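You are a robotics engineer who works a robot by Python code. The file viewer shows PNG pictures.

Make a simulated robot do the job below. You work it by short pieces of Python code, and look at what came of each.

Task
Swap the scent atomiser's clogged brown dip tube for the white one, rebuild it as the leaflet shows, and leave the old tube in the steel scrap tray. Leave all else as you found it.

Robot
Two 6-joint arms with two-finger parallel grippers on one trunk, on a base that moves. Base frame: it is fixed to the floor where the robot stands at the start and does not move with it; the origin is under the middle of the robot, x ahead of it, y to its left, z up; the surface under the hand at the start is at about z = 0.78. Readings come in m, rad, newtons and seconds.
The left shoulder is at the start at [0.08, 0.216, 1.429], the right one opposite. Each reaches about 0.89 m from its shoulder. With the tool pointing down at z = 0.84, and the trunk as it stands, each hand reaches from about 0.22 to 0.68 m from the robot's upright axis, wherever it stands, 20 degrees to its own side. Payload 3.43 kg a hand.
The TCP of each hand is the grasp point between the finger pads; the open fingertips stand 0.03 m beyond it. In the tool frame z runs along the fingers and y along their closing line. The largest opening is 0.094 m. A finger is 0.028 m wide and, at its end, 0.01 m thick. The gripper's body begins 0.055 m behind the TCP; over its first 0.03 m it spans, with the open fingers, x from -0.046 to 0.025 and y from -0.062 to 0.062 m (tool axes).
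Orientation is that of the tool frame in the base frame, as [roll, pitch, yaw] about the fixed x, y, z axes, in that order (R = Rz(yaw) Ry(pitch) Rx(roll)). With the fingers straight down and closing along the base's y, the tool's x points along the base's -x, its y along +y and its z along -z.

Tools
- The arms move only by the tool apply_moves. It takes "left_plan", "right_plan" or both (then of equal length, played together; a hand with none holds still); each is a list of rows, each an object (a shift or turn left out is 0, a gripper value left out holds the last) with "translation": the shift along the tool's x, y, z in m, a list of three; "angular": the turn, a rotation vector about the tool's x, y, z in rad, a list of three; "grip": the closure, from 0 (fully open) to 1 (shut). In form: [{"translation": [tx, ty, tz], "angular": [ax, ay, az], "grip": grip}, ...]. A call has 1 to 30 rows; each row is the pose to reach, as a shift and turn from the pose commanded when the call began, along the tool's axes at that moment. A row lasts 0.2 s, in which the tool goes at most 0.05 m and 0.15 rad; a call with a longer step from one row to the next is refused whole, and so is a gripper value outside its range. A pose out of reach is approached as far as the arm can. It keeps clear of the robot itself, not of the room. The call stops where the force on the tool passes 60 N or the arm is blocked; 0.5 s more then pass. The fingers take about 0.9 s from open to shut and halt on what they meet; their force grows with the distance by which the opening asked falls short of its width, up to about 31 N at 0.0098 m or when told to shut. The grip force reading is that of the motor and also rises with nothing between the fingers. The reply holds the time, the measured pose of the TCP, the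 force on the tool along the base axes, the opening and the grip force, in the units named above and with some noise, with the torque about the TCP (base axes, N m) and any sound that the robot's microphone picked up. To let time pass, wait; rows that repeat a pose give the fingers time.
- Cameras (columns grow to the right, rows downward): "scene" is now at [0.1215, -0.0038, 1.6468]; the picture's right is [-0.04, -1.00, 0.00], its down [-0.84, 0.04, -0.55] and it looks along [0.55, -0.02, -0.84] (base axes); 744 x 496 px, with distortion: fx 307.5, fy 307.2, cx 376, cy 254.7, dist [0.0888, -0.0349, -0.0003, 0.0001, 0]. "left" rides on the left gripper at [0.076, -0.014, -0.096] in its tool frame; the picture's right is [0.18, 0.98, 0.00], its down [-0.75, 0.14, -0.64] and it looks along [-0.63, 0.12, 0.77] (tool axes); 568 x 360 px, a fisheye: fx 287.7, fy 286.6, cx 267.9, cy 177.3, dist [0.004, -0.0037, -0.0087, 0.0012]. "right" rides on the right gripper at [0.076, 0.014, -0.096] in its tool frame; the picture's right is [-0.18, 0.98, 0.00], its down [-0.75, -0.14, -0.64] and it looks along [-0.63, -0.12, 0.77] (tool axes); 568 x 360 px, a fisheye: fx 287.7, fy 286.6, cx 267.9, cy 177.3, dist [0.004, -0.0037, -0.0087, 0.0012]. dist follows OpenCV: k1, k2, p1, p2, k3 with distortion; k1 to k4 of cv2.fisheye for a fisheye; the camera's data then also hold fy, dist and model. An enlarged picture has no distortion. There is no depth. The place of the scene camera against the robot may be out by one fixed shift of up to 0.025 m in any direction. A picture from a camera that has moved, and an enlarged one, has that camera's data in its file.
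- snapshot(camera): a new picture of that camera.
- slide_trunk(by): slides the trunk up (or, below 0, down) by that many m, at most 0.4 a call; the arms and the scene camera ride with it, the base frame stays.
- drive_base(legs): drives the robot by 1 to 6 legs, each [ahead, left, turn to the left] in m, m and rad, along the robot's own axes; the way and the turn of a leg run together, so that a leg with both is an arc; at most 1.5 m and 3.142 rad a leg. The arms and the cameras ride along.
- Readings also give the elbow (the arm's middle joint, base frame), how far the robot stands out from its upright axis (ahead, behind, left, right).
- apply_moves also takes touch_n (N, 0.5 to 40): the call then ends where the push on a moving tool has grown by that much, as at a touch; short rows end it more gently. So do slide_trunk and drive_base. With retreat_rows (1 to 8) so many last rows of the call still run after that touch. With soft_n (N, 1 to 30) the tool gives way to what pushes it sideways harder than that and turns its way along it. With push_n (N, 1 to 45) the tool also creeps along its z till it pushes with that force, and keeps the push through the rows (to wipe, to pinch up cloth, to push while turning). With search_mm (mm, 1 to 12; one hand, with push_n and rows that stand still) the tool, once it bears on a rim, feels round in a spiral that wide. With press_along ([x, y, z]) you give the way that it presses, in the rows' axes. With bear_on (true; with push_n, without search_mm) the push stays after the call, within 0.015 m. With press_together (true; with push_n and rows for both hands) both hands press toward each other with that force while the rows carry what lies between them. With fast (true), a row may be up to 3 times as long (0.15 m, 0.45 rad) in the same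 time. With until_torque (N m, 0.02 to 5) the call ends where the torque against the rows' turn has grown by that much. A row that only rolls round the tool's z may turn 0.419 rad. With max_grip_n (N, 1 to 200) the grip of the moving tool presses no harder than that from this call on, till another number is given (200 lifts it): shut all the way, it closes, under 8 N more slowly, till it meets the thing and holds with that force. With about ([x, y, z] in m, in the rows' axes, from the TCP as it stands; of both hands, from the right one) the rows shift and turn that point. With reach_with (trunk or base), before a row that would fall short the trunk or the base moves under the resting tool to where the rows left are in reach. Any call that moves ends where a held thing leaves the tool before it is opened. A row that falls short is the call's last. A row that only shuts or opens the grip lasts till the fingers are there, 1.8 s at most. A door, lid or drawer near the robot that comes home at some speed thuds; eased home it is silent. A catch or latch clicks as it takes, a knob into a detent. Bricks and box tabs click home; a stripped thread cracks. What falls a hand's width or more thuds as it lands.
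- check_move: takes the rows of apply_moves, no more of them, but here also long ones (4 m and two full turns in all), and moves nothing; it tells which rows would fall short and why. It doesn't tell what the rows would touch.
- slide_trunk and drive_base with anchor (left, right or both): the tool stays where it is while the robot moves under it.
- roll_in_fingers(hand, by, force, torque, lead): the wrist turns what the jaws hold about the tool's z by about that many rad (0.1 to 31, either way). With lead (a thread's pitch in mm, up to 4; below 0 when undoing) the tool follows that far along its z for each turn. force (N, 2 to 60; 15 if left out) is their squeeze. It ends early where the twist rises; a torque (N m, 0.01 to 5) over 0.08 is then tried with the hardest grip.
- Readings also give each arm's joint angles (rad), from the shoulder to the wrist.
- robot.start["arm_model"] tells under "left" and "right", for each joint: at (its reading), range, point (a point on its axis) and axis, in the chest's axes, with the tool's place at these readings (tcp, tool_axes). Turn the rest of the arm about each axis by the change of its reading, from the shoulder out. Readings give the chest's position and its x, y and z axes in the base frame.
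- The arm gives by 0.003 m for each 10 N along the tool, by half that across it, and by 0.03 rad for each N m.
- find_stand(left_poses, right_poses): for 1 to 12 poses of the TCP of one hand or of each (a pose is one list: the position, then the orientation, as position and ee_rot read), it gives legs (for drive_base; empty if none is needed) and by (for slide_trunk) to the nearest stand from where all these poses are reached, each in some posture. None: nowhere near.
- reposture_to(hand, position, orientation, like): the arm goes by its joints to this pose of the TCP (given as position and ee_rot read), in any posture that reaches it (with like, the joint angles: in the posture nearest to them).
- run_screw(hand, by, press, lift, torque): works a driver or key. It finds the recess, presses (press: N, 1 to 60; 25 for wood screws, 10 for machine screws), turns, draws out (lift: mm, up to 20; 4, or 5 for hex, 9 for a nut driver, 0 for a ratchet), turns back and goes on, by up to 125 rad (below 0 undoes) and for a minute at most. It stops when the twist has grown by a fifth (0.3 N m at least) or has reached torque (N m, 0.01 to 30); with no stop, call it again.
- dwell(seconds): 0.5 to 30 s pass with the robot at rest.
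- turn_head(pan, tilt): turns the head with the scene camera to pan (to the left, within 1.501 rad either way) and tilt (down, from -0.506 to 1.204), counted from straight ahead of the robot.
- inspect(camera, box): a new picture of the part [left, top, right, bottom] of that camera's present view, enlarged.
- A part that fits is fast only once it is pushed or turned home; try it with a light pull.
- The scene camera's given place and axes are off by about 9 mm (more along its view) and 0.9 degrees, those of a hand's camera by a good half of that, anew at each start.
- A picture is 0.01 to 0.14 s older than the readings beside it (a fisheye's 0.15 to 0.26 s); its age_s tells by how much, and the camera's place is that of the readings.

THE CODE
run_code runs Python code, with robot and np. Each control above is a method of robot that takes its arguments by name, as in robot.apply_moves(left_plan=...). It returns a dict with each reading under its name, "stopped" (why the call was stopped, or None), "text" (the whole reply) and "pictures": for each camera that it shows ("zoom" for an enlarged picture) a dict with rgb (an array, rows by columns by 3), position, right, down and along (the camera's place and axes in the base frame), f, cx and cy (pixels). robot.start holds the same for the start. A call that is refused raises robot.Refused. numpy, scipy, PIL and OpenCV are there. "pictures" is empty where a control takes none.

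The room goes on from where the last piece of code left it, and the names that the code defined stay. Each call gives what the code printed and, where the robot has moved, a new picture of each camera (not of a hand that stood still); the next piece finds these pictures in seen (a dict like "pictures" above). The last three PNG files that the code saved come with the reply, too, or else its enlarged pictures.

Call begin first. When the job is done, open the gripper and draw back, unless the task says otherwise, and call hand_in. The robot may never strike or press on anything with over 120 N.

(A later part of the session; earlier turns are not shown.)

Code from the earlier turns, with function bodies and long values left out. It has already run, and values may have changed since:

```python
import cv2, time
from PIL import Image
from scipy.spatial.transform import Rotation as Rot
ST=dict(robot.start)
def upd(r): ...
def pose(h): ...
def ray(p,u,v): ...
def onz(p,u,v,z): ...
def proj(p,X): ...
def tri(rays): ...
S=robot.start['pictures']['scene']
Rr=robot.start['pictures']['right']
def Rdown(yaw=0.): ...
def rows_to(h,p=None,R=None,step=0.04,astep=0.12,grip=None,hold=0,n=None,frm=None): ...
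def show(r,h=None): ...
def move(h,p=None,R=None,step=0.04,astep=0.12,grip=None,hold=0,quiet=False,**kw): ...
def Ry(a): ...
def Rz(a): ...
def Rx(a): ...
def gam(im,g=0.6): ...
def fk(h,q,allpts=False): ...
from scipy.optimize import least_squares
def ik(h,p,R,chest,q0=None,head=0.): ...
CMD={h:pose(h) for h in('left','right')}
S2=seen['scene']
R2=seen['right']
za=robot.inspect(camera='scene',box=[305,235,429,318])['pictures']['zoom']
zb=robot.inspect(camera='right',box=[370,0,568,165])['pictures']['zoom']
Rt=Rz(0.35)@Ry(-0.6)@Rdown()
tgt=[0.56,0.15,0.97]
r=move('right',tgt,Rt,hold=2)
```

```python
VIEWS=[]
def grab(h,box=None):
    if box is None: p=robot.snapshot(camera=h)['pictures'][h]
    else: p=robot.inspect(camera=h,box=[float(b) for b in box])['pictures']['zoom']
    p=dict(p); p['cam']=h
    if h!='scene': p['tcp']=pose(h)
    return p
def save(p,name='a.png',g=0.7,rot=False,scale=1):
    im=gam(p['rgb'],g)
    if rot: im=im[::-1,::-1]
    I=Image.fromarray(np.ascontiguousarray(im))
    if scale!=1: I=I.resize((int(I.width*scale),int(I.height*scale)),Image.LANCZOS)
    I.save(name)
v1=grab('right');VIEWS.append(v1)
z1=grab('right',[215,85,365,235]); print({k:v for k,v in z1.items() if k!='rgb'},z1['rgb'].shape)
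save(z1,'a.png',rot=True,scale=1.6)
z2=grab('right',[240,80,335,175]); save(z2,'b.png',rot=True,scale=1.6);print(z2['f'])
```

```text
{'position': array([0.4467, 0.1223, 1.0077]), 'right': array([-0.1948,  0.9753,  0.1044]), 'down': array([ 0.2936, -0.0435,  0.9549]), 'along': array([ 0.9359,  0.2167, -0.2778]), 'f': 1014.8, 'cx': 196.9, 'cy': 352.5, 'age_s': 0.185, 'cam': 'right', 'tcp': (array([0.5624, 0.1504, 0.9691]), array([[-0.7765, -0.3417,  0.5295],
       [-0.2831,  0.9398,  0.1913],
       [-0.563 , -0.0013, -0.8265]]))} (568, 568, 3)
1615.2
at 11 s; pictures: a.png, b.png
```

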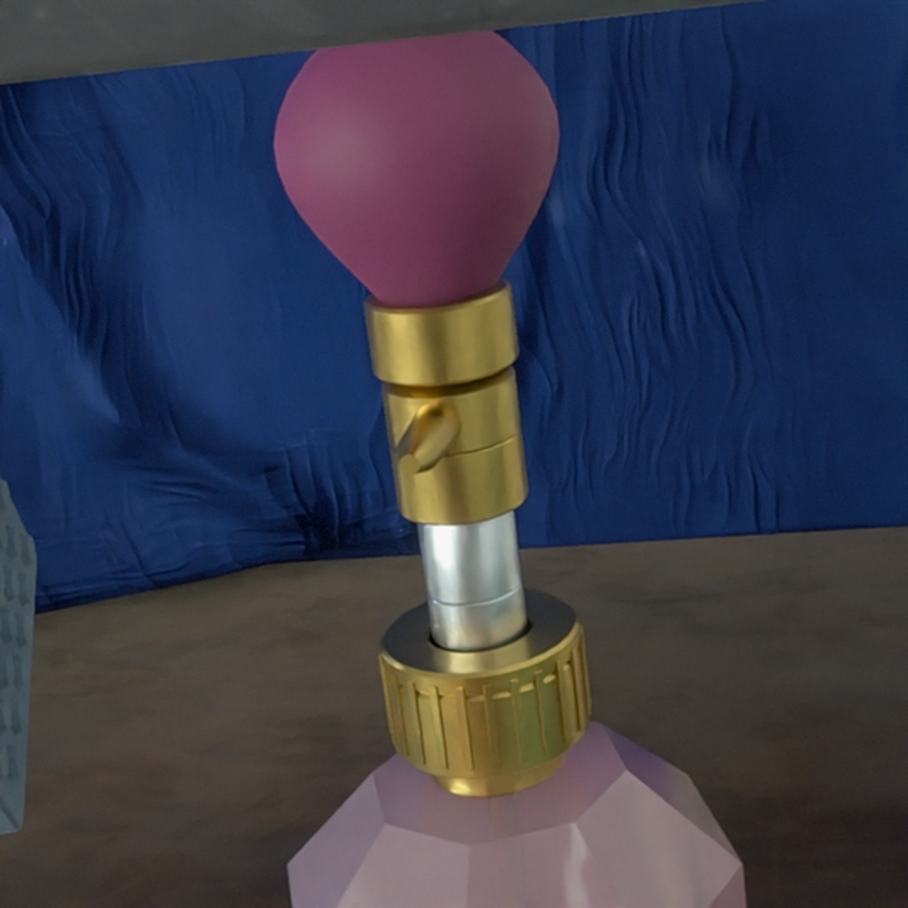

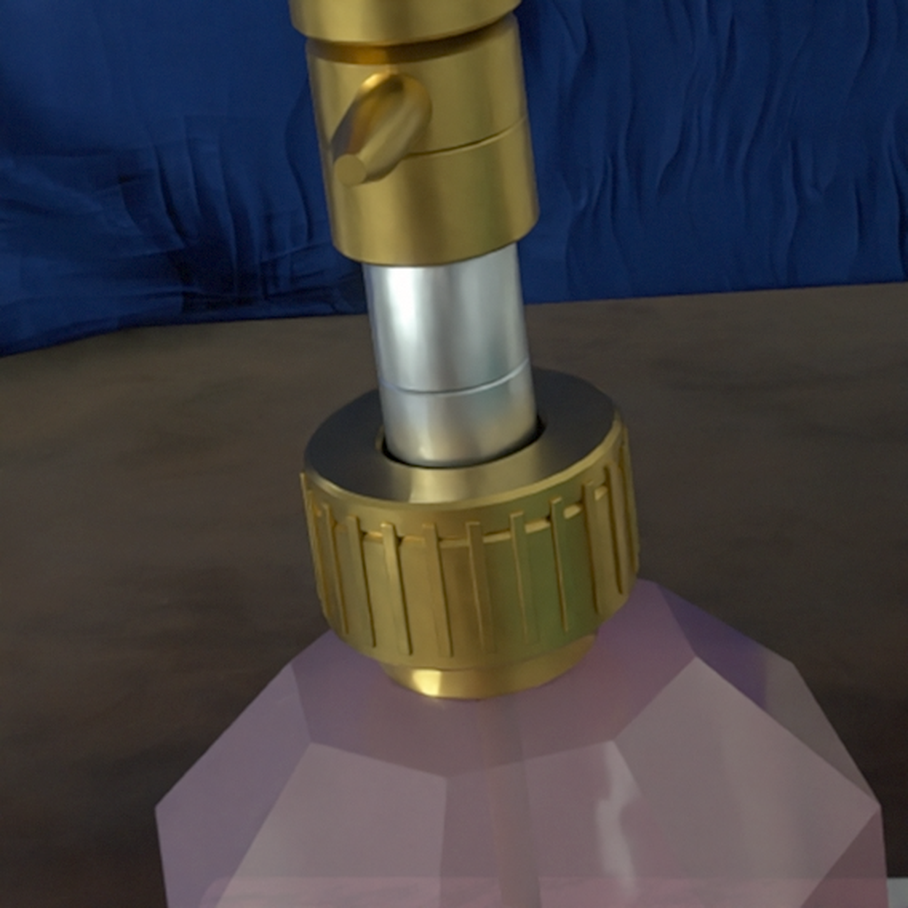

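```python
def Rtool(yaw,tilt,roll=0.): return Rz(yaw)@Ry(-tilt)@Rdown()@Rz(roll)
cand=[([0.56,0.18,0.95],0.0,0.35,0),([0.55,0.24,0.95],-0.5,0.3,0),([0.57,0.17,0.95],-0.5,0.1,0),([0.57,0.10,0.94],0.0,0.05,0),
      ([0.59,0.08,0.95],0.6,0.05,0),([0.61,0.06,0.96],1.1,0.1,0),([0.58,0.08,0.95],0.8,0.4,0),([0.55,0.08,0.95],0.3,0.45,0.0),([0.55,0.05,0.95],0.1,0.3,0.3),([0.55,0.0,0.95],-0.2,0.2,0.0)]
ch=ST['chest position']
for p,y,t,ro in cand:
    print(ik('right',p,Rtool(y,t,ro),ch,ST['right_joint angles']))
for p,y,t,ro in cand:
    r=move('right',p,Rtool(y,t,ro),hold=3,quiet=True)
    if r['stopped']: print(r['stopped']);break
    upd(robot.dwell(seconds=0.5))
    v=grab('right'); v['z']=grab('right',[140,0,420,235]); VIEWS.append(v)
ims=[gam(v['rgb'],0.7) for v in VIEWS]
while len(ims)%3: ims.append(np.zeros_like(ims[0]))
Image.fromarray(np.vstack([np.hstack(ims[i:i+3]) for i in range(0,len(ims),3)])).save('a.png')
for v in VIEWS:
    p,R=v['tcp']; print(R.T@(v['position']-p),R.T@v['along'],R.T@v['right'])
```

```text
(array([-0.6187,  0.0375,  0.    ,  1.8807, -0.2003, -1.6283,  0.5779]), 5.151610499142184e-11)
(array([-0.7805,  0.2085,  0.    ,  1.6757, -0.2939, -1.7868,  1.2029]), 3.2101384300801384e-12)
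(array([-0.5309,  0.1844,  0.    ,  1.734 , -0.0895, -1.8661,  1.0026]), 2.5317449318372883e-08)
(array([-0.3419,  0.1069,  0.    ,  1.8041, -0.0174, -1.8642,  0.3365]), 7.669320020695226e-08)
(array([-0.2629,  0.1484,  0.    ,  1.7838,  0.0175, -1.8852, -0.3313]), 8.796800907542488e-12)
(array([-0.1747,  0.1858,  0.    ,  1.7645,  0.0841, -1.8892, -0.8965]), 6.933346300376534e-12)
(array([-0.1582, -0.0409,  0.    ,  1.9562,  0.2354, -1.5886, -0.5986]), 1.8000517081649734e-09)
(array([-0.3   , -0.1842,  0.    ,  2.0843,  0.0001, -1.4504, -0.    ]), 1.457892489258862e-09)
(array([-0.2452, -0.1173,  0.    ,  2.0574, -0.0428, -1.6432,  0.4357]), 2.0144212338971714e-09)
(array([-0.1197, -0.0765,  0.    ,  2.0327, -0.0636, -1.766 ,  0.3014]), 5.50482847561421e-11)
[ 0.0761  0.0131 -0.0985] [-0.6316 -0.1157  0.7666] [-0.1836  0.983  -0.0028]
[ 0.0764  0.0143 -0.0949] [-0.6305 -0.1169  0.7673] [-0.1843  0.9829 -0.0018]
[ 0.0754  0.0149 -0.0956] [-0.6322 -0.118   0.7657] [-0.1839  0.983  -0.0004]
[ 0.076   0.0138 -0.0967] [-0.6315 -0.1167  0.7665] [-0.1833  0.983  -0.0012]
[ 0.076   0.0143 -0.0967] [-0.6318 -0.1173  0.7663] [-0.1816  0.9833  0.0008]
[ 0.0774  0.0142 -0.0969] [-0.6297 -0.1202  0.7674] [-0.1861  0.9825  0.0013]
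[ 0.0769  0.0148 -0.0961] [-0.6324 -0.1167  0.7658] [-0.1829  0.983  -0.0013]
[ 0.0775  0.0136 -0.0964] [-0.6318 -0.118   0.766 ] [-0.1846  0.9828 -0.001 ]
[ 0.0771  0.0124 -0.0971] [-0.6314 -0.1174  0.7666] [-0.1849  0.9827 -0.0017]
[ 0.078   0.0147 -0.0952] [-0.6324 -0.119   0.7654] [-0.1836  0.9829  0.001 ]
[ 0.0769  0.015  -0.0981] [-0.6307 -0.1179  0.7671] [-0.1846  0.9828 -0.0008]
at 32 s; pictures: scene, right, a.png
```

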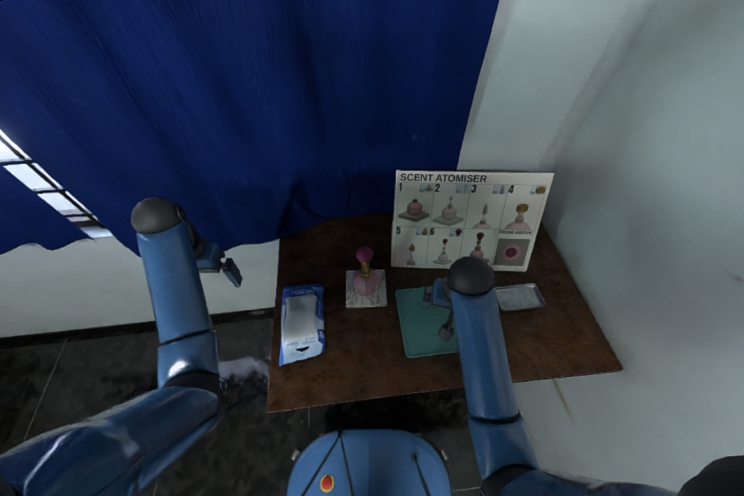

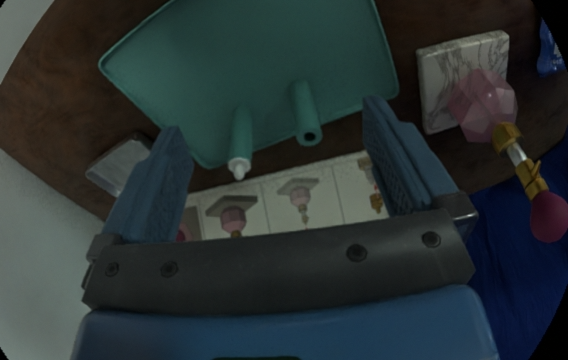

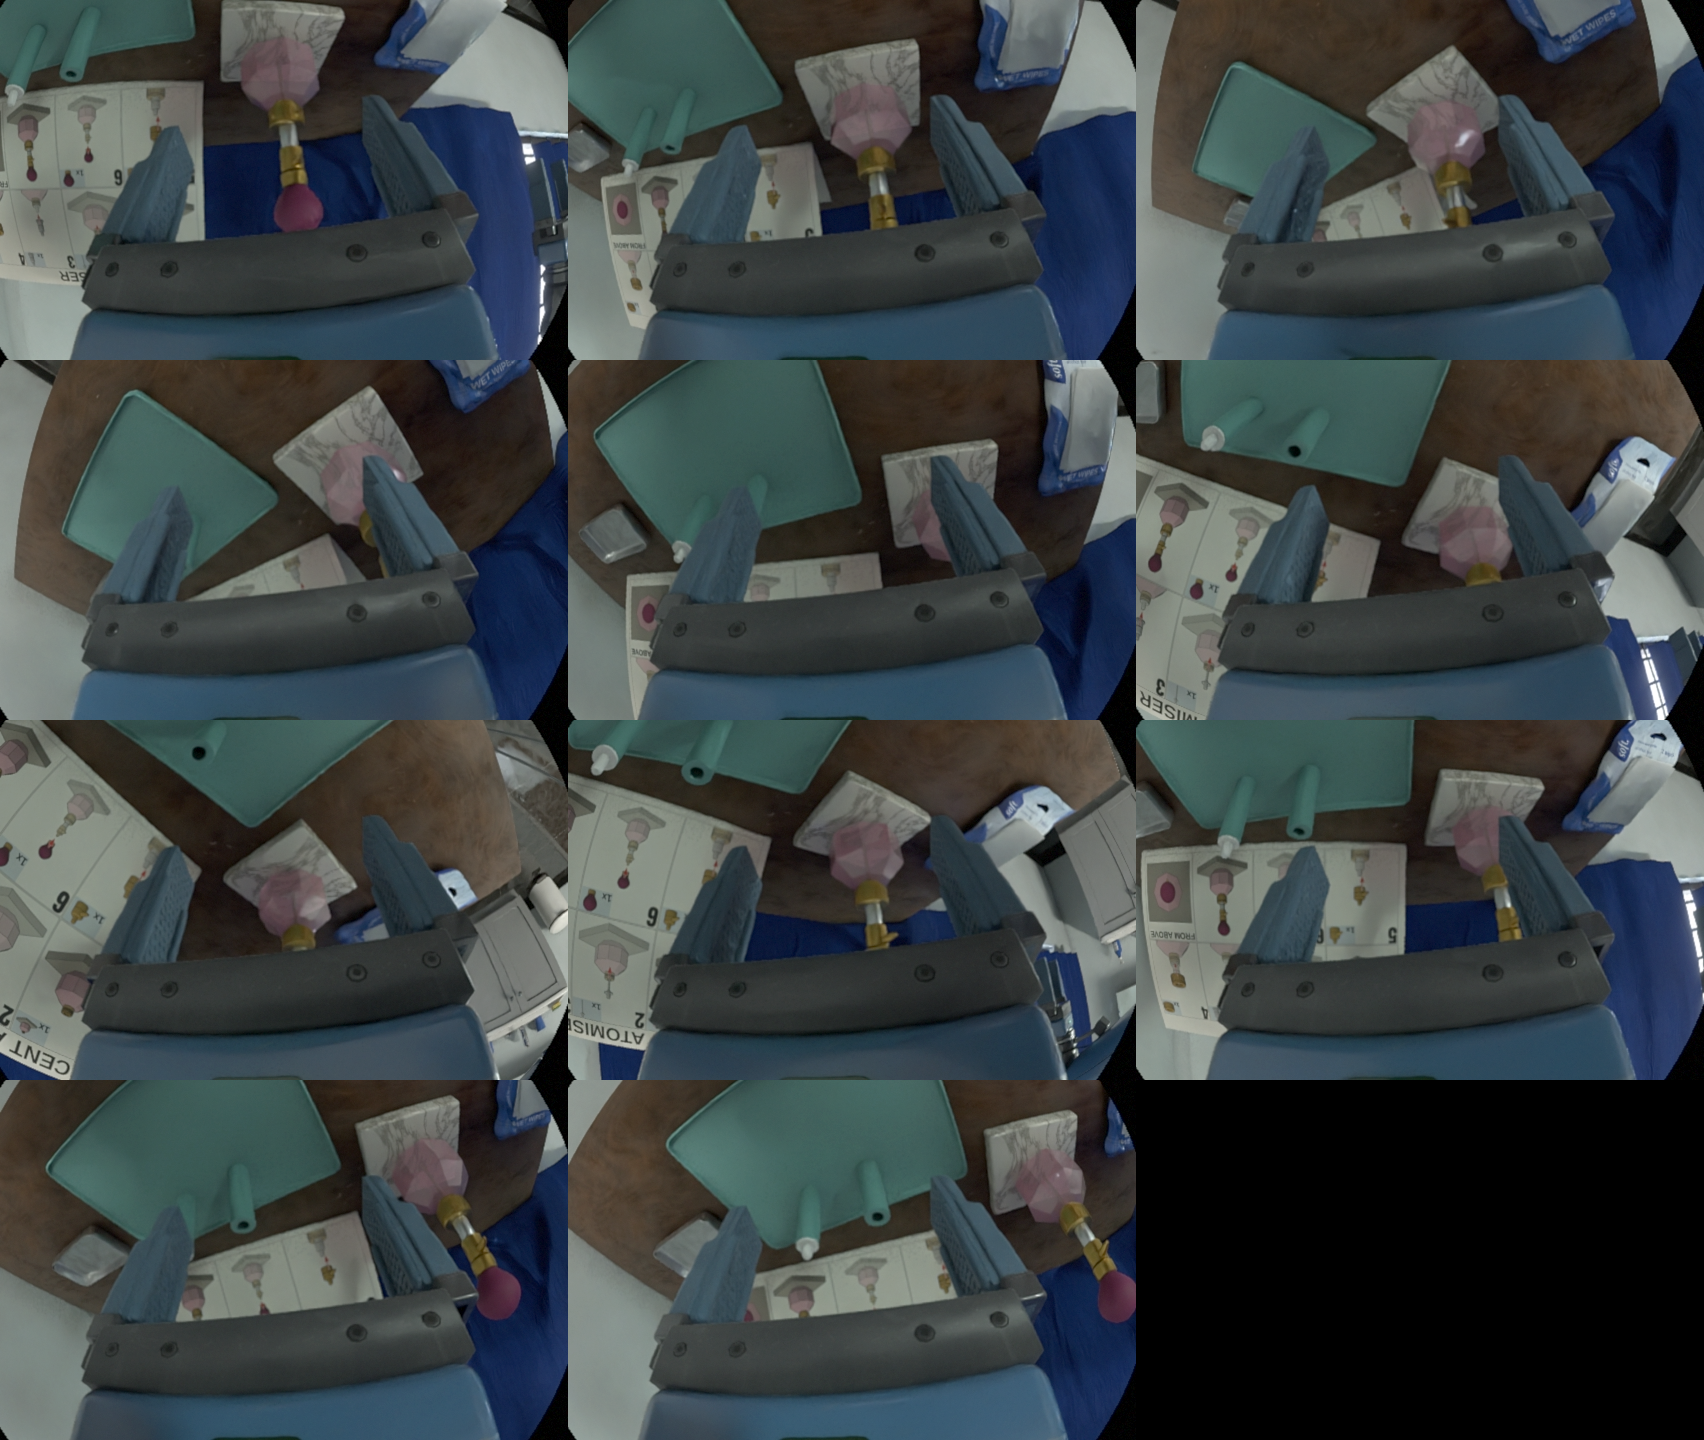

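```python
for i in range(3):
    v=grab('right'); print(v['position'],v['along'],v['right'])
def camR(p):
    M=np.c_[p['right'],p['down'],p['along']]; U,_,Vt=np.linalg.svd(M); return U@Vt
def projN(p,X):
    c=(X-p['position'])@camR(p)
    f=p['f'];fy=p.get('fy',f)
    if p.get('model')=='fisheye':
        r=np.hypot(c[...,0],c[...,1]);th=np.arctan2(r,c[...,2]);k=p['dist']
        td=th*(1+k[0]*th**2+k[1]*th**4+k[2]*th**6+k[3]*th**8)
        s=td/np.maximum(r,1e-12)
        return np.stack([f*c[...,0]*s+p['cx'],fy*c[...,1]*s+p['cy']],-1)
    x=c[...,0]/c[...,2];y=c[...,1]/c[...,2]
    if p.get('model')=='radial':
        k=p['dist'];r2=x*x+y*y;s=1+k[0]*r2+k[1]*r2*r2;x=x*s;y=y*s
    return np.stack([f*x+p['cx'],fy*y+p['cy']],-1)
def ortho(p,O,U,V,nu,nv,img=None):
    uu,vv=np.meshgrid(np.arange(nu),np.arange(nv))
    X=np.array(O)+uu[...,None]*np.array(U)+vv[...,None]*np.array(V)
    m=projN(p,X).astype(np.float32)
    return cv2.remap(p['rgb'] if img is None else img,m[...,0],m[...,1],cv2.INTER_CUBIC),m
mask=np.full((360,568),255,np.uint8)
cv2.fillPoly(mask,[np.array([[60,360],[75,290],[85,230],[160,120],[185,120],[200,165],[190,232],[375,212],[358,150],[357,90],[390,90],[450,170],[485,205],[485,280],[510,360]])],0)
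yy,xx=np.mgrid[:360,:568]; mask[np.hypot(xx-268,yy-177)>285]=0
mask[:4]=0;mask[:,:4]=0;mask[:,-4:]=0
sift=cv2.SIFT_create(contrastThreshold=0.01)
clahe=cv2.createCLAHE(2.0,(8,8))
planes=[((0.85,0.5,0.79),(0,-0.0008,0),(-0.0008,0,0),1000,560),((0.82,0.16,1.05),(0,-0.0008,0),(-0.0002,0,-0.00078),560,380)]
def feats(v,msk):
    out=[]
    for pl in planes:
        im,m=ortho(v,*pl); mk=cv2.remap(msk,m[...,0],m[...,1],cv2.INTER_NEAREST)
        g=clahe.apply(cv2.cvtColor(gam(im,0.7),cv2.COLOR_RGB2GRAY))
        kp,de=sift.detectAndCompute(g,mk)
        P=np.array([k.pt for k in kp]).reshape(-1,2)
        X=np.array(pl[0])+P[:,:1]*np.array(pl[1])+P[:,1:]*np.array(pl[2])
        out.append((P,de,projN(v,X)))
    return out
FE=[feats(v,mask) for v in VIEWS]
def rays_c(p,uv):
    K=np.array([[p['f'],0,p['cx']],[0,p.get('fy',p['f']),p['cy']],[0,0,1.]])
    x=cv2.fisheye.undistortPoints(uv.reshape(-1,1,2).astype(float),K,np.array(p['dist'],float)).reshape(-1,2)
    d=np.c_[x,np.ones(len(x))];return d/np.linalg.norm(d,axis=1,keepdims=True)
def matches(VW,FE):
    MM=[]
    bf=cv2.BFMatcher()
    for i in range(len(VW)):
        for j in range(i+1,len(VW)):
            for k in range(len(planes)):
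                a,b=FE[i][k],FE[j][k]
                if len(a[0])<3 or len(b[0])<3: continue
                for m,n in bf.knnMatch(a[1],b[1],k=2):
                    if m.distance<0.72*n.distance and np.linalg.norm(a[0][m.queryIdx]-b[0][m.trainIdx])<50:
                        MM.append((i,j,*a[2][m.queryIdx],*b[2][m.trainIdx]))
    return np.array(MM)
MM=matches(VIEWS,FE);print(len(MM))
def calib(VW,MM):
    I=MM[:,0].astype(int);J=MM[:,1].astype(int)
    da=rays_c(VW[0],MM[:,2:4]);db=rays_c(VW[0],MM[:,4:6])
    Rs=np.array([camR(v) for v in VW]);Ps=np.array([v['position'] for v in VW])
    def f(x):
        R=Rs@Rot.from_rotvec(x[:3]).as_matrix();P=Ps+Rs@x[3:6]
        a=np.einsum('nij,nj->ni',R[I],da);b=np.einsum('nij,nj->ni',R[J],db);t=P[J]-P[I]
        t=t/np.linalg.norm(t,axis=1,keepdims=True)
        e=np.einsum('ni,ni->n',np.cross(a,b),t)
        return e/np.sqrt((np.cross(a,t)**2).sum(1)+(np.cross(b,t)**2).sum(1))*287
    s=least_squares(f,np.zeros(6),loss='cauchy',f_scale=1.0,x_scale=0.01)
    s=least_squares(f,s.x,loss='cauchy',f_scale=0.3,x_scale=0.01)
    print('med before',np.median(abs(f(np.zeros(6)))),'after',np.median(abs(s.fun)),'sd',np.sqrt(np.diag(np.linalg.inv(s.jac.T@s.jac)))*0.3*1000)
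    return s.x
CAL={}
CAL['right']=calib(VIEWS,MM);print(CAL['right']*1000)
print(calib(VIEWS,MM[(MM[:,0]+MM[:,1])%2==0])*1000,calib(VIEWS,MM[(MM[:,0]+MM[:,1])%2==1])*1000)
```

```text
[0.4614 0.0317 1.0333] [ 0.7306 -0.2685 -0.6279] [0.3715 0.9277 0.0356]
[0.4614 0.0317 1.0333] [ 0.7306 -0.2685 -0.6279] [0.3715 0.9277 0.0356]
[0.4614 0.0317 1.0333] [ 0.7306 -0.2685 -0.6279] [0.3715 0.9277 0.0356]
3100
med before 0.7600372403755751 after 0.37442240658965587 sd [0.4295 0.5897 0.2622 0.1983 0.151  0.111 ]
[-11.2234  -0.7605  -8.1268  -0.9727   1.828   -2.175 ]
med before 0.7890545387932518 after 0.36684569228382524 sd [0.6169 1.0122 0.4053 0.3413 0.2417 0.1711]
med before 0.7394056874944821 after 0.38146637473678546 sd [0.5638 0.7869 0.3675 0.2566 0.2085 0.1588]
[-13.2138  -0.6643  -7.8207  -0.9024   1.9417  -1.9008] [-9.8871  0.5627 -8.0116 -1.4253  2.1035 -2.47  ]
at 32 s; pictures: none, as the robot has not moved
```

```python
for i in range(6):
    r=upd(robot.dwell(seconds=0.5))
    v=grab('right'); print(v['position'],v['along'],v['right'],r['right_position'],r['right_ee_rot'],r['right_joint angles'],r['chest position'])
print(CMD['right'][0],Rot.from_matrix(CMD['right'][1]).as_euler('xyz'))
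def calib2(VW,MM,x0,sp=0.0007,sr=0.0012):
    I=MM[:,0].astype(int);J=MM[:,1].astype(int);n=len(VW)
    da=rays_c(VW[0],MM[:,2:4]);db=rays_c(VW[0],MM[:,4:6])
    Rs=np.array([camR(v) for v in VW]);Ps=np.array([v['position'] for v in VW])
    def e(x):
        d=x[6:].reshape(n,6)
        R=Rs@Rot.from_rotvec(x[:3]+d[:,:3]).as_matrix();P=Ps+Rs@x[3:6]+d[:,3:]
        a=np.einsum('nij,nj->ni',R[I],da);b=np.einsum('nij,nj->ni',R[J],db);t=P[J]-P[I]
        t=t/np.linalg.norm(t,axis=1,keepdims=True)
        e=np.einsum('ni,ni->n',np.cross(a,b),t)
        return e/np.sqrt((np.cross(a,t)**2).sum(1)+(np.cross(b,t)**2).sum(1))*287
    def f(x):
        d=x[6:].reshape(n,6);r=e(x)/0.25
        return np.r_[np.sign(r)*np.sqrt(np.log1p(r*r)),d[:,:3].ravel()/sr,d[:,3:].ravel()/sp]
    s=least_squares(f,np.r_[x0,np.zeros(6*n)],x_scale=0.001)
    print(np.median(abs(e(s.x))),np.sqrt(np.diag(np.linalg.inv(s.jac.T@s.jac)))[:6]*1000);print(s.x.reshape(-1,6)*1000)
    return s.x
x2=calib2(VIEWS,MM,CAL['right'])
```

```text
[0.4614 0.0316 1.0332] [ 0.7305 -0.2684 -0.628 ] [0.3715 0.9277 0.0357] [0.5512, -0.0018, 0.9522] [-3.14, 0.198, 2.943] [-0.11, -0.075, 0.0, 2.046, -0.063, -1.782, 0.295] [0.1156, 0.1866, 1.4286]
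[0.4614 0.0316 1.0332] [ 0.7305 -0.2684 -0.628 ] [0.3715 0.9277 0.0357] [0.5512, -0.0018, 0.9522] [-3.14, 0.198, 2.943] [-0.11, -0.075, 0.0, 2.046, -0.063, -1.782, 0.295] [0.1157, 0.1866, 1.4286]
[0.4614 0.0316 1.0332] [ 0.7305 -0.2684 -0.628 ] [0.3715 0.9277 0.0357] [0.5512, -0.0018, 0.9522] [-3.14, 0.198, 2.943] [-0.11, -0.075, 0.0, 2.046, -0.063, -1.782, 0.295] [0.1156, 0.1867, 1.4286]
[0.4614 0.0316 1.0332] [ 0.7305 -0.2684 -0.628 ] [0.3715 0.9277 0.0357] [0.5512, -0.0018, 0.9522] [-3.14, 0.198, 2.943] [-0.11, -0.075, 0.0, 2.046, -0.063, -1.782, 0.295] [0.1156, 0.1867, 1.4286]
[0.4614 0.0316 1.0332] [ 0.7305 -0.2684 -0.628 ] [0.3715 0.9277 0.0357] [0.5512, -0.0018, 0.9522] [-3.14, 0.198, 2.943] [-0.11, -0.075, 0.0, 2.046, -0.063, -1.782, 0.295] [0.1156, 0.1867, 1.4286]
[0.4614 0.0316 1.0332] [ 0.7305 -0.2684 -0.628 ] [0.3715 0.9277 0.0357] [0.5512, -0.0018, 0.9522] [-3.14, 0.198, 2.943] [-0.11, -0.075, 0.0, 2.046, -0.063, -1.782, 0.295] [0.1156, 0.1867, 1.4286]
[0.55 0.   0.95] [-3.1416  0.2     2.9416]
0.20662561995494408 [0.9757 1.7382 1.4905 0.6002 1.0814 1.1185]
[[-10.1035   2.1434  -8.9477  -1.7338   1.6319  -1.3988]
 [  1.0724  -0.6199  -0.4808   0.7555   0.3782  -1.1635]
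 [ -0.5674  -1.1764  -0.9227   0.2159   0.4658   0.3278]
 [ -0.0083   0.1598   0.8337  -0.5818  -0.4254   0.3842]
 [ -0.6495  -0.06    -0.7527  -0.247    0.2681   0.3546]
 [  0.7508   0.1277   1.2004  -0.0439  -0.7113  -0.2639]
 [ -0.3205  -0.648    0.9305   0.1226   0.0237   0.396 ]
 [ -0.6835  -0.2737   0.3197   0.1296   0.2785  -0.142 ]
 [  0.2165   0.8746  -0.5722  -0.8113  -0.5879   0.5906]
 [ -0.4173   1.2094  -0.2585  -0.2628   0.3285  -0.257 ]
 [  0.674    0.7227   0.57    -0.2628   0.4123   0.3907]
 [ -0.0676  -0.3168  -0.8675   0.985   -0.4276  -0.6172]]
at 35 s; pictures: scene
```

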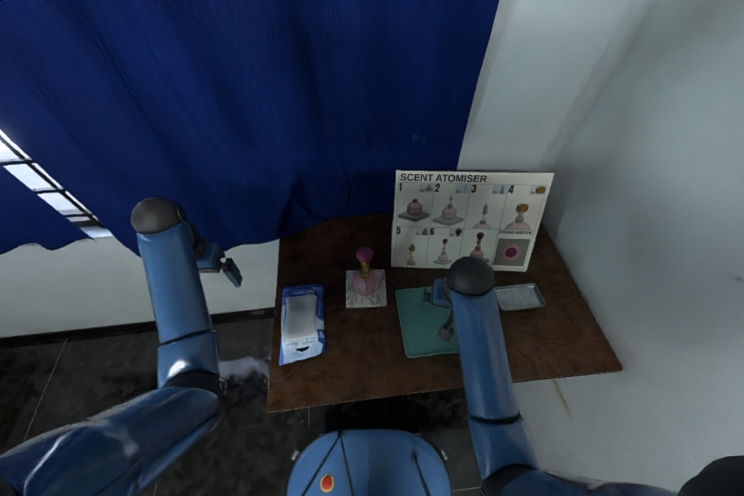

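```python
CAL['right']=(x2[:6]+CAL['right'])/2
def cor(p,d=None):
    if p.get('cor'): return p
    q=dict(p); x=CAL.get(p['cam'],np.zeros(6)); R0=camR(p)
    if d is None: d=np.zeros(6)
    R=R0@Rot.from_rotvec(x[:3]+d[:3]).as_matrix()
    q['position']=p['position']+R0@x[3:6]+d[3:]; q['right'],q['down'],q['along']=R.T; q['cor']=True
    return q
def elev(p,axy,z0,z1,w=0.03,res=0.0002,g=0.7,grid=True,n=None):
    p=cor(p)
    if n is None: n=np.r_[np.array(axy)-p['position'][:2],0]
    n=np.array(n,float);n/=np.linalg.norm(n)
    u=np.cross(n,[0,0,1.])
    nu=int(round(2*w/res))+1;nv=int(round((z1-z0)/res))+1
    im,_=ortho(p,np.r_[axy,z1]-u*w,u*res,(0,0,-res),nu,nv)
    im=gam(im,g).copy()
    if grid:
        c=nu//2
        for yy in range(0,nv,8): im[yy:yy+3,c]=(0,255,0)
        for zz in np.arange(np.ceil(z0*200)/200,z1,0.005):
            y=int(round((z1-zz)/res)); big=abs(zz*100-round(zz*100))<1e-6
            im[y,:14 if big else 7]=(255,255,0)
            if big: cv2.putText(im,'%.2f'%zz,(15,y+4),0,0.38,(255,255,0),1,cv2.LINE_AA)
        for k in range(-int(w*200),int(w*200)+1):
            x=int(round(c+k*0.005/res)); 
            if 0<=x<nu: im[-(12 if k%2==0 else 6):,x]=(255,255,0)
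    return im,u
DV=x2[6:].reshape(-1,6)
# rough axis from collar
c=lambda i:cor(VIEWS[i],DV[i])
print(tri([ray(c(0),286,113),ray(c(1),876-568,163),ray(c(2),1451-1136,173),ray(c(7),872-568,893-720),ray(c(10),1074-568,1216-1080)]))
AX=tri([ray(c(0),286,113),ray(c(1),876-568,163),ray(c(2),1451-1136,173),ray(c(7),872-568,893-720),ray(c(10),1074-568,1216-1080)])[0][:2]
ims=[elev(cor(z1,DV[0]),AX,0.80,1.0)[0]]+[elev(cor(VIEWS[i]['z'],DV[i]),AX,0.80,1.0)[0] for i in (1,2,7,6)]
Image.fromarray(np.hstack(ims)).save('a.png')
```

```text
(array([0.678 , 0.1986, 0.8793]), [0.0004947541370310479, 0.001732216720121134, 0.0021533651527820036, 7.052413911770876e-05, 0.0005802657785908876])
at 35 s; pictures: a.png
```

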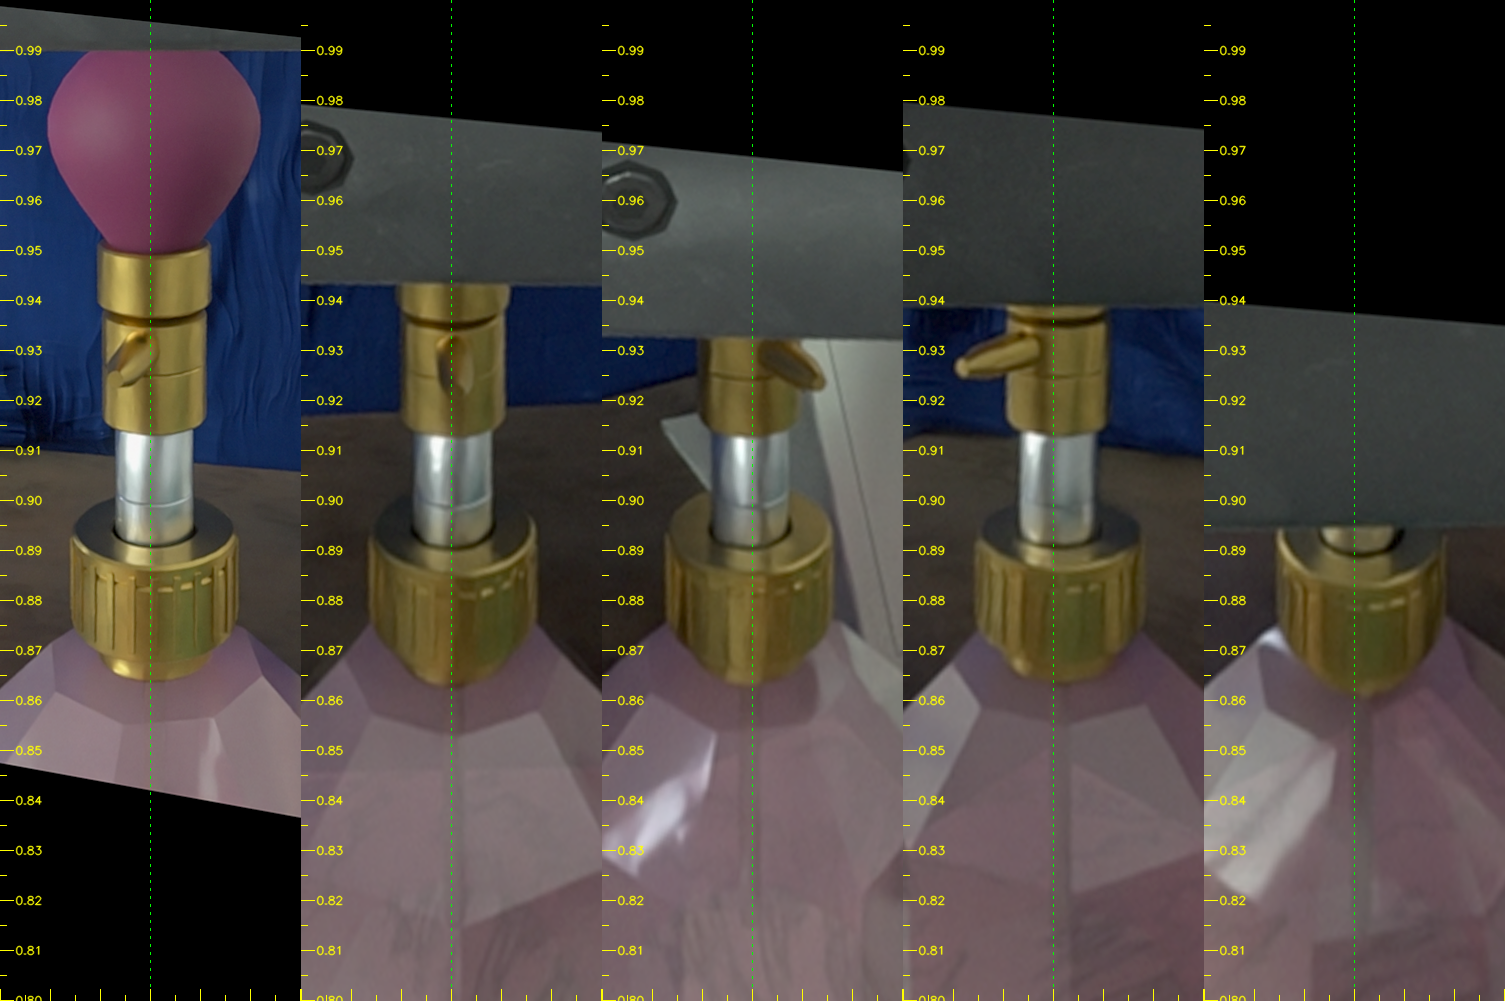

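```python
AX=np.array([0.6795,0.1983])
RL=Rtool(-np.pi/2,0.7); PL=np.array([0.665,0.35,0.965])
print(ik('left',PL,RL,ST['chest position'],ST['left_joint angles']))
print(robot.check_move(left_plan=rows_to('left',PL,RL))['text'])
r=move('left',PL,RL,hold=2)
print(r['text'])
```

```text
(array([ 0.1681,  0.345 ,  0.    ,  1.4088,  0.7145, -1.8187, -1.5794]), 3.0706730000584843e-12)
every row is in reach
left p [0.6648 0.3453 0.9649] rpy [3.134 0.694 1.57 ] F [-0.1, -1.0, 0.6] M [0.0, 0.03, -0.01] open 0.0942 gf 0.0
t: 38.5
left_position: [0.6648, 0.3453, 0.9649]
left_ee_rot: [3.134, 0.694, 1.57]
left_wrist_force: [-0.1, -1.0, 0.6]
left_mean force: [0.34, -0.56, -0.13]
left_moment: [0.0, 0.03, -0.01]
left_opening: 0.0942
left_grasp_force: 0.0
left_joint angles: [0.154, 0.34, 0.0, 1.419, 0.71, -1.81, -1.573]
left_elbow: [0.3502, 0.4271, 1.0987]
right_position: [0.5512, -0.0018, 0.9522]
right_ee_rot: [-3.14, 0.198, 2.943]
right_wrist_force: [0.0, -0.2, 0.1]
right_mean force: [0.06, 0.47, -0.1]
right_moment: [0.0, 0.01, -0.03]
right_opening: 0.094
right_grasp_force: 0.0
right_joint angles: [-0.11, -0.075, 0.0, 2.046, -0.063, -1.782, 0.295]
right_elbow: [0.206, -0.0286, 1.0655]
left joints allow a turn about the tool's z of: [1.396, -4.538]
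trunk travel left (down, up): [-0.76, 0.08]
robot x, y, heading: [0.1156, 0.1849, 0.005]
stands out: [0.612, 0.412, 0.349, 0.349]
chest position: [0.1155, 0.1867, 1.4286]
chest axes: [[1.0, 0.0053, -0.0001], [-0.0053, 1.0, -0.0001], [0.0001, 0.0001, 1.0]]
head pan, tilt: [0.0, 0.991]
at 39 s; pictures: scene, left
```

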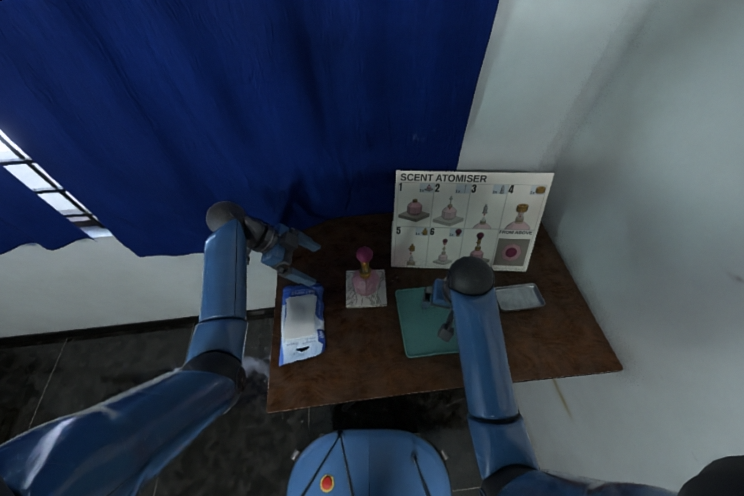

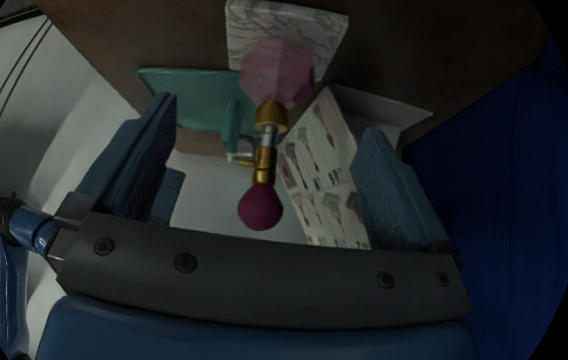

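```python
CMD['left']=pose('left')
def zbox(h,X,half=48,p=None):
    p=cor(grab(h)) if p is None else p
    u,v=projN(p,np.array(X,float)); H,W=p['rgb'].shape[:2]
    hw=half*(1.5 if h=='scene' else 1)
    u=np.clip(u,hw,W-hw);v=np.clip(v,half,H-half)
    return grab(h,[u-hw,v-half,u+hw,v+half])
L0=zbox('left',[*AX,0.935],75); L0b=zbox('left',[*AX,0.83],70)
SC0=zbox('scene',[*AX,0.85],42)
save(L0,'b.png',rot=True,scale=1.5)
Image.fromarray(np.hstack([elev(L0,AX,0.80,1.0,w=0.04)[0],elev(L0b,AX,0.76,0.96,w=0.08)[0]])).save('a.png')
```

```text
at 39 s; pictures: b.png, a.png
```

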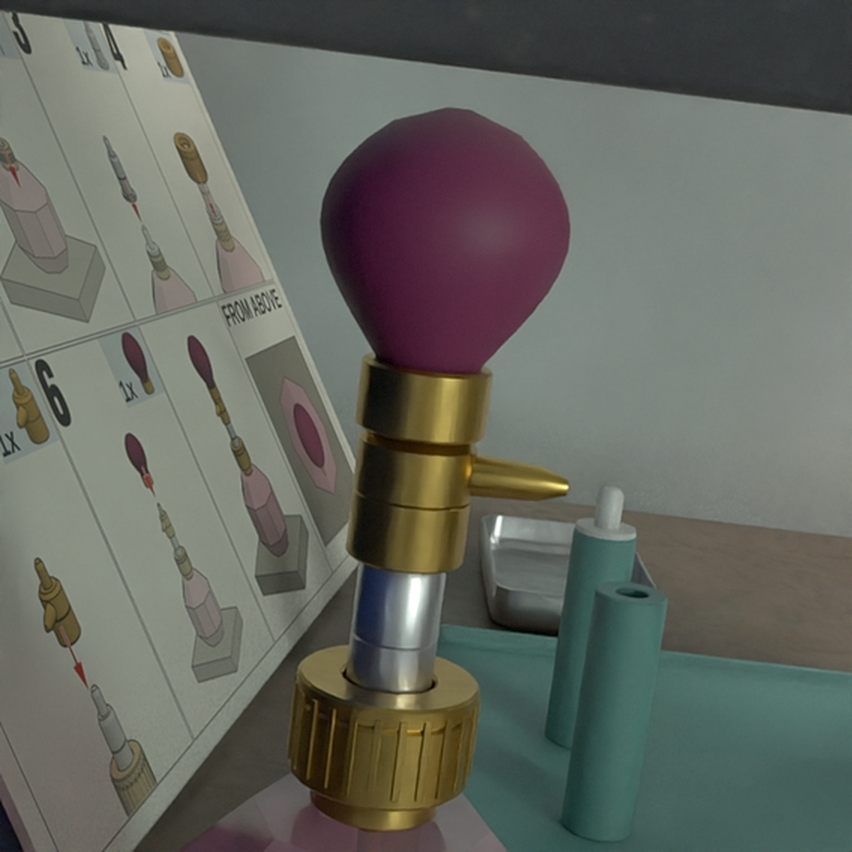

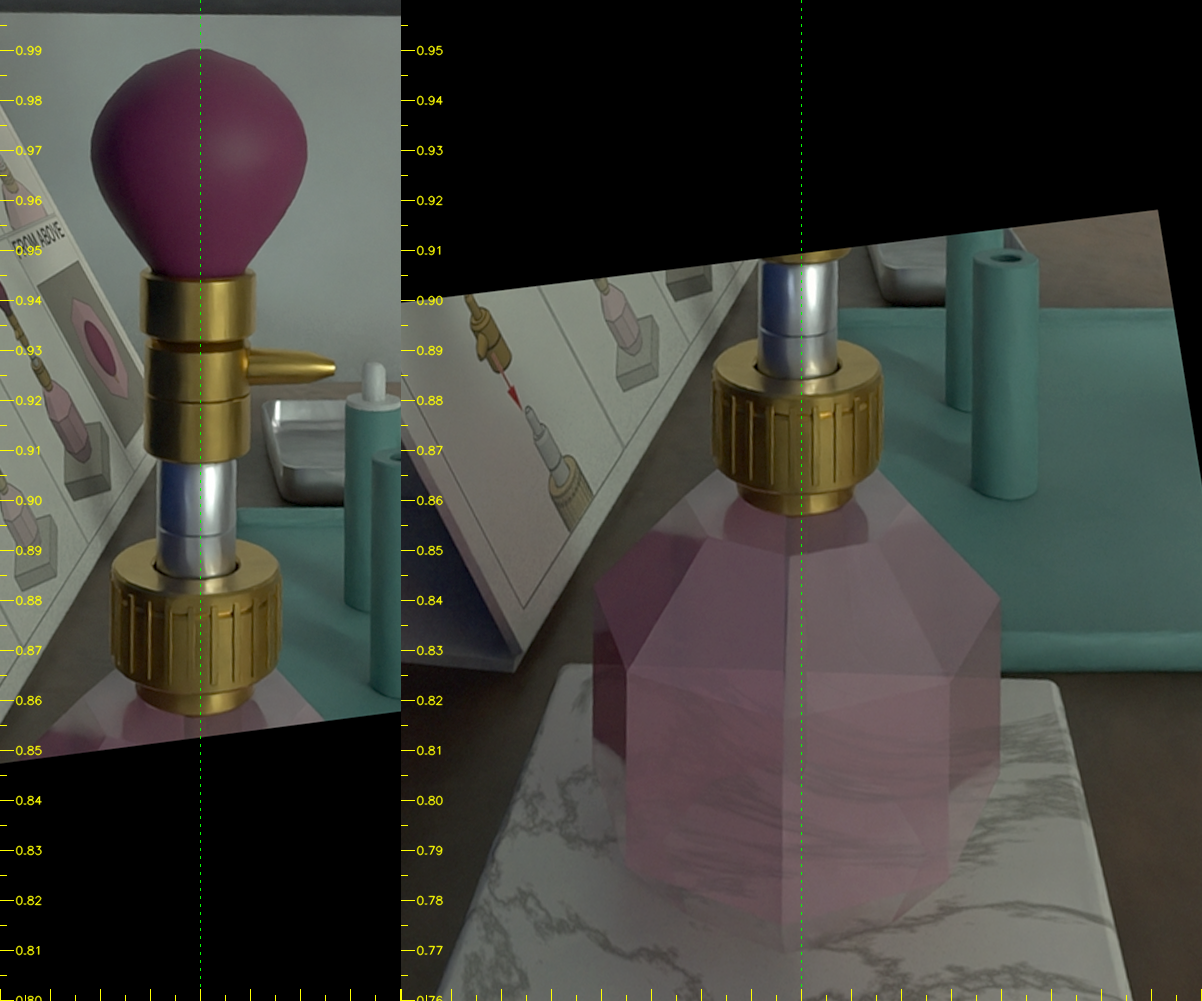

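```python
c=lambda i:cor(VIEWS[i],DV[i])
print('hole',tri([ray(c(0),71.5,74),ray(c(5),1294.5-1136,451-360),ray(c(6),198.5,752-720),ray(c(7),697.5-568,771.5-720),ray(c(9),243.5,1224-1080),ray(c(10),877.5-568,1216.5-1080)]))
print('white',tri([ray(c(5),1212-1136,437-360),ray(c(7),603-568,762-720),ray(c(10),807-568,1246-1080),ray(c(8),1227-1136,846-720)]))
print('tray corners',tri([ray(c(2),1238-1136,62),ray(c(3),131,391-360)]),tri([ray(c(2),1375-1136,137),ray(c(3),277,500-360),ray(c(6),250,827-720),ray(c(4),860-568,501-360)]))
im,_=ortho(cor(VIEWS[4],DV[4]),(0.80,0.45,0.783),(0,-0.001,0),(-0.001,0,0),800,420)
im2,_=ortho(cor(VIEWS[10],DV[10]),(0.80,0.45,0.783),(0,-0.001,0),(-0.001,0,0),800,420)
im=gam(np.vstack([im,im2]),0.7).copy()
for o in (0,420):
  for x in np.arange(0.4,0.8,0.05): cv2.line(im,(0,o+int((0.8-x)*1000)),(800,o+int((0.8-x)*1000)),(120,120,0),1);cv2.putText(im,'%.2f'%x,(0,o+int((0.8-x)*1000)-2),0,0.4,(255,255,0))
for y in np.arange(-0.3,0.45,0.05): cv2.line(im,(int((0.45-y)*1000),0),(int((0.45-y)*1000),840),(120,120,0),1);cv2.putText(im,'%.2f'%y,(int((0.45-y)*1000),12),0,0.4,(255,255,0))
Image.fromarray(im).save('a.png')
for zc in (1.4286,1.46):
  ch=[0.1156,0.1867,zc];print(zc)
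  for p in ([*AX,1.04],[*AX,1.02],[*AX,0.89],[0.62,0.1,1.03],[0.58,0.06,1.02],[0.55,0.05,0.83],[0.55,0.05,0.81],[0.63,-0.07,0.97],[0.65,-0.25,0.81]):
    q,e=ik('right',p,Rdown(),ch);print('  ',p,q,round(e,4))
```

```text
hole (array([0.6302, 0.0065, 0.8604]), [0.0005400499199513448, 5.109048027004808e-05, 0.0009261235709985455, 0.0007048060282225667, 0.0005516953688714095, 0.000843322796766967])
white (array([ 0.6336, -0.0596,  0.8702]), [0.00044921644878370747, 0.001390634912161417, 0.0007739652623754915, 0.00032165050001546375])
tray corners (array([0.4803, 0.0817, 0.7819]), [0.0022707691682934635, 0.00227076916829344]) (array([0.6703, 0.1071, 0.7896]), [0.0033460146429846772, 0.0023054559365609526, 0.0015977039620666755, 0.0011944028672371616])
1.4286
   [np.float64(0.6795), np.float64(0.1983), 1.04] [-0.4389  0.5837  0.      1.4149  0.0001 -1.9989  0.439 ] 0.0
   [np.float64(0.6795), np.float64(0.1983), 1.02] [-0.4389  0.567   0.      1.3789  0.0001 -1.9462  0.439 ] 0.0
   [np.float64(0.6795), np.float64(0.1983), 0.89] [-0.4389  0.5395  0.      1.0156  0.0001 -1.5554  0.4389] 0.0
   [0.62, 0.1, 1.03] [-0.2949  0.2849  0.      1.8174  0.0001 -2.0071  0.2949] 0.0241
   [0.58, 0.06, 1.02] [-0.2274  0.1346  0.      1.9844  0.0001 -2.0071  0.2274] 0.0273
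   [0.55, 0.05, 0.83] [-0.2192  0.023   0.      1.5624  0.0001 -1.5857  0.2192] 0.0
   [0.55, 0.05, 0.81] [-0.2192  0.0305  0.      1.4906  0.0001 -1.5214  0.2192] 0.0
   [0.63, -0.07, 0.97] [ 0.094   0.2601  0.      1.7018 -0.     -1.9622 -0.094 ] 0.0
   [0.65, -0.25, 0.81] [ 0.4524  0.5021  0.      0.8202 -0.0001 -1.3225 -0.4524] 0.0
1.46
   [np.float64(0.6795), np.float64(0.1983), 1.04] [-0.4389  0.5587  0.      1.3564  0.0001 -1.9154  0.439 ] 0.0
   [np.float64(0.6795), np.float64(0.1983), 1.02] [-0.4389  0.5465  0.      1.3134  0.0001 -1.8602  0.439 ] 0.0
   [np.float64(0.6795), np.float64(0.1983), 0.89] [-0.4389  0.564   0.      0.8737  0.0001 -1.438   0.4389] 0.0
   [0.62, 0.1, 1.03] [-0.2949  0.2912  0.      1.739   0.0001 -2.0071  0.2949] 0.006
   [0.58, 0.06, 1.02] [-0.2274  0.1449  0.      1.901   0.0001 -2.0071  0.2274] 0.0097
   [0.55, 0.05, 0.83] [-0.2192  0.0366  0.      1.4474  0.0001 -1.4842  0.2191] 0.0
   [0.55, 0.05, 0.81] [-0.2192  0.0504  0.      1.3669  0.0001 -1.4175  0.2191] 0.0
   [0.63, -0.07, 0.97] [ 0.094   0.2404  0.      1.6286 -0.     -1.8692 -0.094 ] 0.0
   [0.65, -0.25, 0.81] [ 0.4524  0.584   0.      0.5666 -0.0001 -1.1509 -0.4523] 0.0
at 39 s; pictures: a.png
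```

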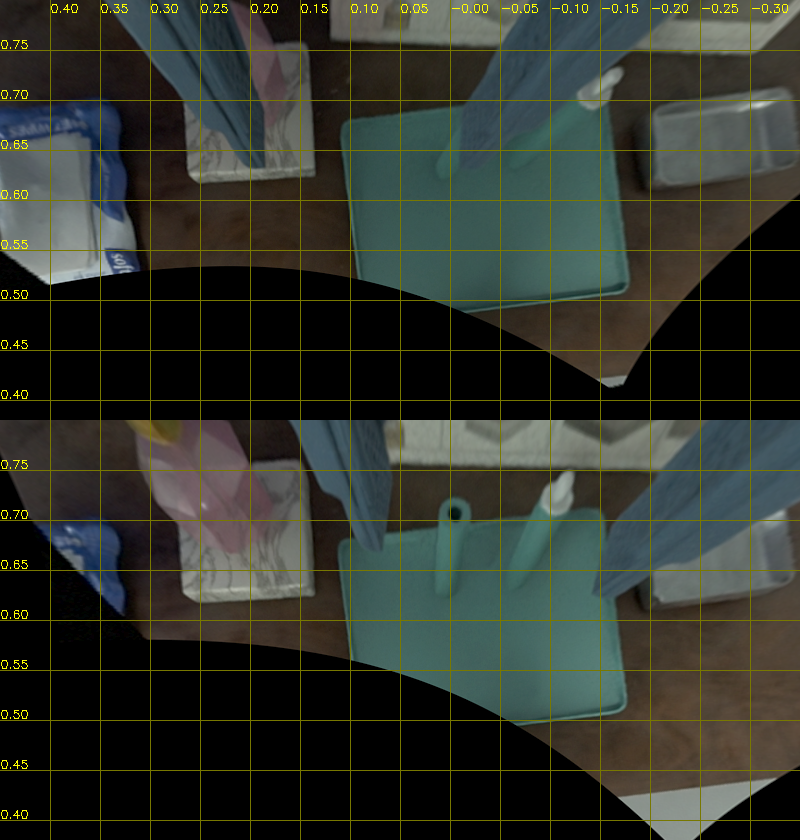

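```python
LOG=[]
def log(h='right'):
    v=grab(h); p,R=pose(h); q=ST[h+'_joint angles']; pf,Rf=fk(h,q); Rc=np.array(ST['chest axes']).T
    Rcam=camR(v)@MOUNT[h][1].T; pc=v['position']-Rcam@MOUNT[h][0]
    e=dict(cmd=CMD[h],meas=(p,R),fk=(Rc@pf+ST['chest position'],Rc@Rf),cam=(pc,Rcam)); LOG.append(e)
    print('  '+' | '.join('%s %s %s'%(k,np.round((e[k][0]-CMD[h][0])*1000,1),np.round(Rot.from_matrix(e[k][1]@CMD[h][1].T).as_rotvec()*1000,1)) for k in('meas','fk','cam')))
    return v
MOUNT={}
MOUNT['right']=(np.mean([v['tcp'][1].T@(v['position']-v['tcp'][0]) for v in VIEWS[1:]],0),Rot.from_matrix([v['tcp'][1].T@camR(v) for v in VIEWS]).mean().as_matrix())
print(MOUNT)
log()
for p,R in (([0.63,0.07,1.04],Rtool(0,0.25)),([*AX,1.04],Rtool(0,0.03)),([*AX,1.032],Rdown())):
    r=move('right',p,R,hold=3);log()
```

```text
{'right': (array([ 0.0768,  0.0142, -0.0963]), array([[-0.1839, -0.7533, -0.6314],
       [ 0.9829, -0.1414, -0.1176],
       [-0.0007, -0.6423,  0.7665]]))}
  meas [ 1.2 -1.8  2.2] [-1.1  2.3  1.1] | fk [ 0.4 -0.3  3.3] [-0.5  1.6  1.2] | cam [ 0.7 -1.1  3.8] [-0.4  3.1  0.4]
right p [0.6303 0.0682 1.041 ] rpy [-3.139  0.245  3.139] F [-1.2, 0.2, 0.6] M [-0.01, 0.03, -0.01] open 0.094 gf 0.1
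  meas [ 0.3 -1.8  1. ] [-2.5  5.  -3.2] | fk [-1.7  0.1 -0.5] [-2.8  5.8 -4.2] | cam [ 0.9 -1.7  1.1] [-2.   4.3 -4.7]
right p [0.6803 0.1945 1.0408] rpy [-3.14   0.028  3.136] F [0.2, 0.3, -0.4] M [0.02, 0.02, -0.03] open 0.094 gf 0.1
  meas [ 0.8 -3.8  0.8] [-1.6  2.  -5.6] | fk [-0.2 -2.8  1.2] [ 0.1  0.7 -5.7] | cam [ 1.6 -4.   1.4] [-1.6  1.8 -5.7]
right p [0.6809 0.1959 1.0326] rpy [-3.139  0.001  3.137] F [1.1, 0.1, -0.2] M [0.02, 0.01, 0.01] open 0.094 gf 0.0
  meas [ 1.4 -2.4  0.6] [-2.6 -1.  -4.6] | fk [ 0.  -2.1 -0.6] [-2.2 -0.1 -4.5] | cam [ 2.  -4.2 -0.6] [-2.9 -2.4 -6.6]
at 42 s; pictures: scene, right
```

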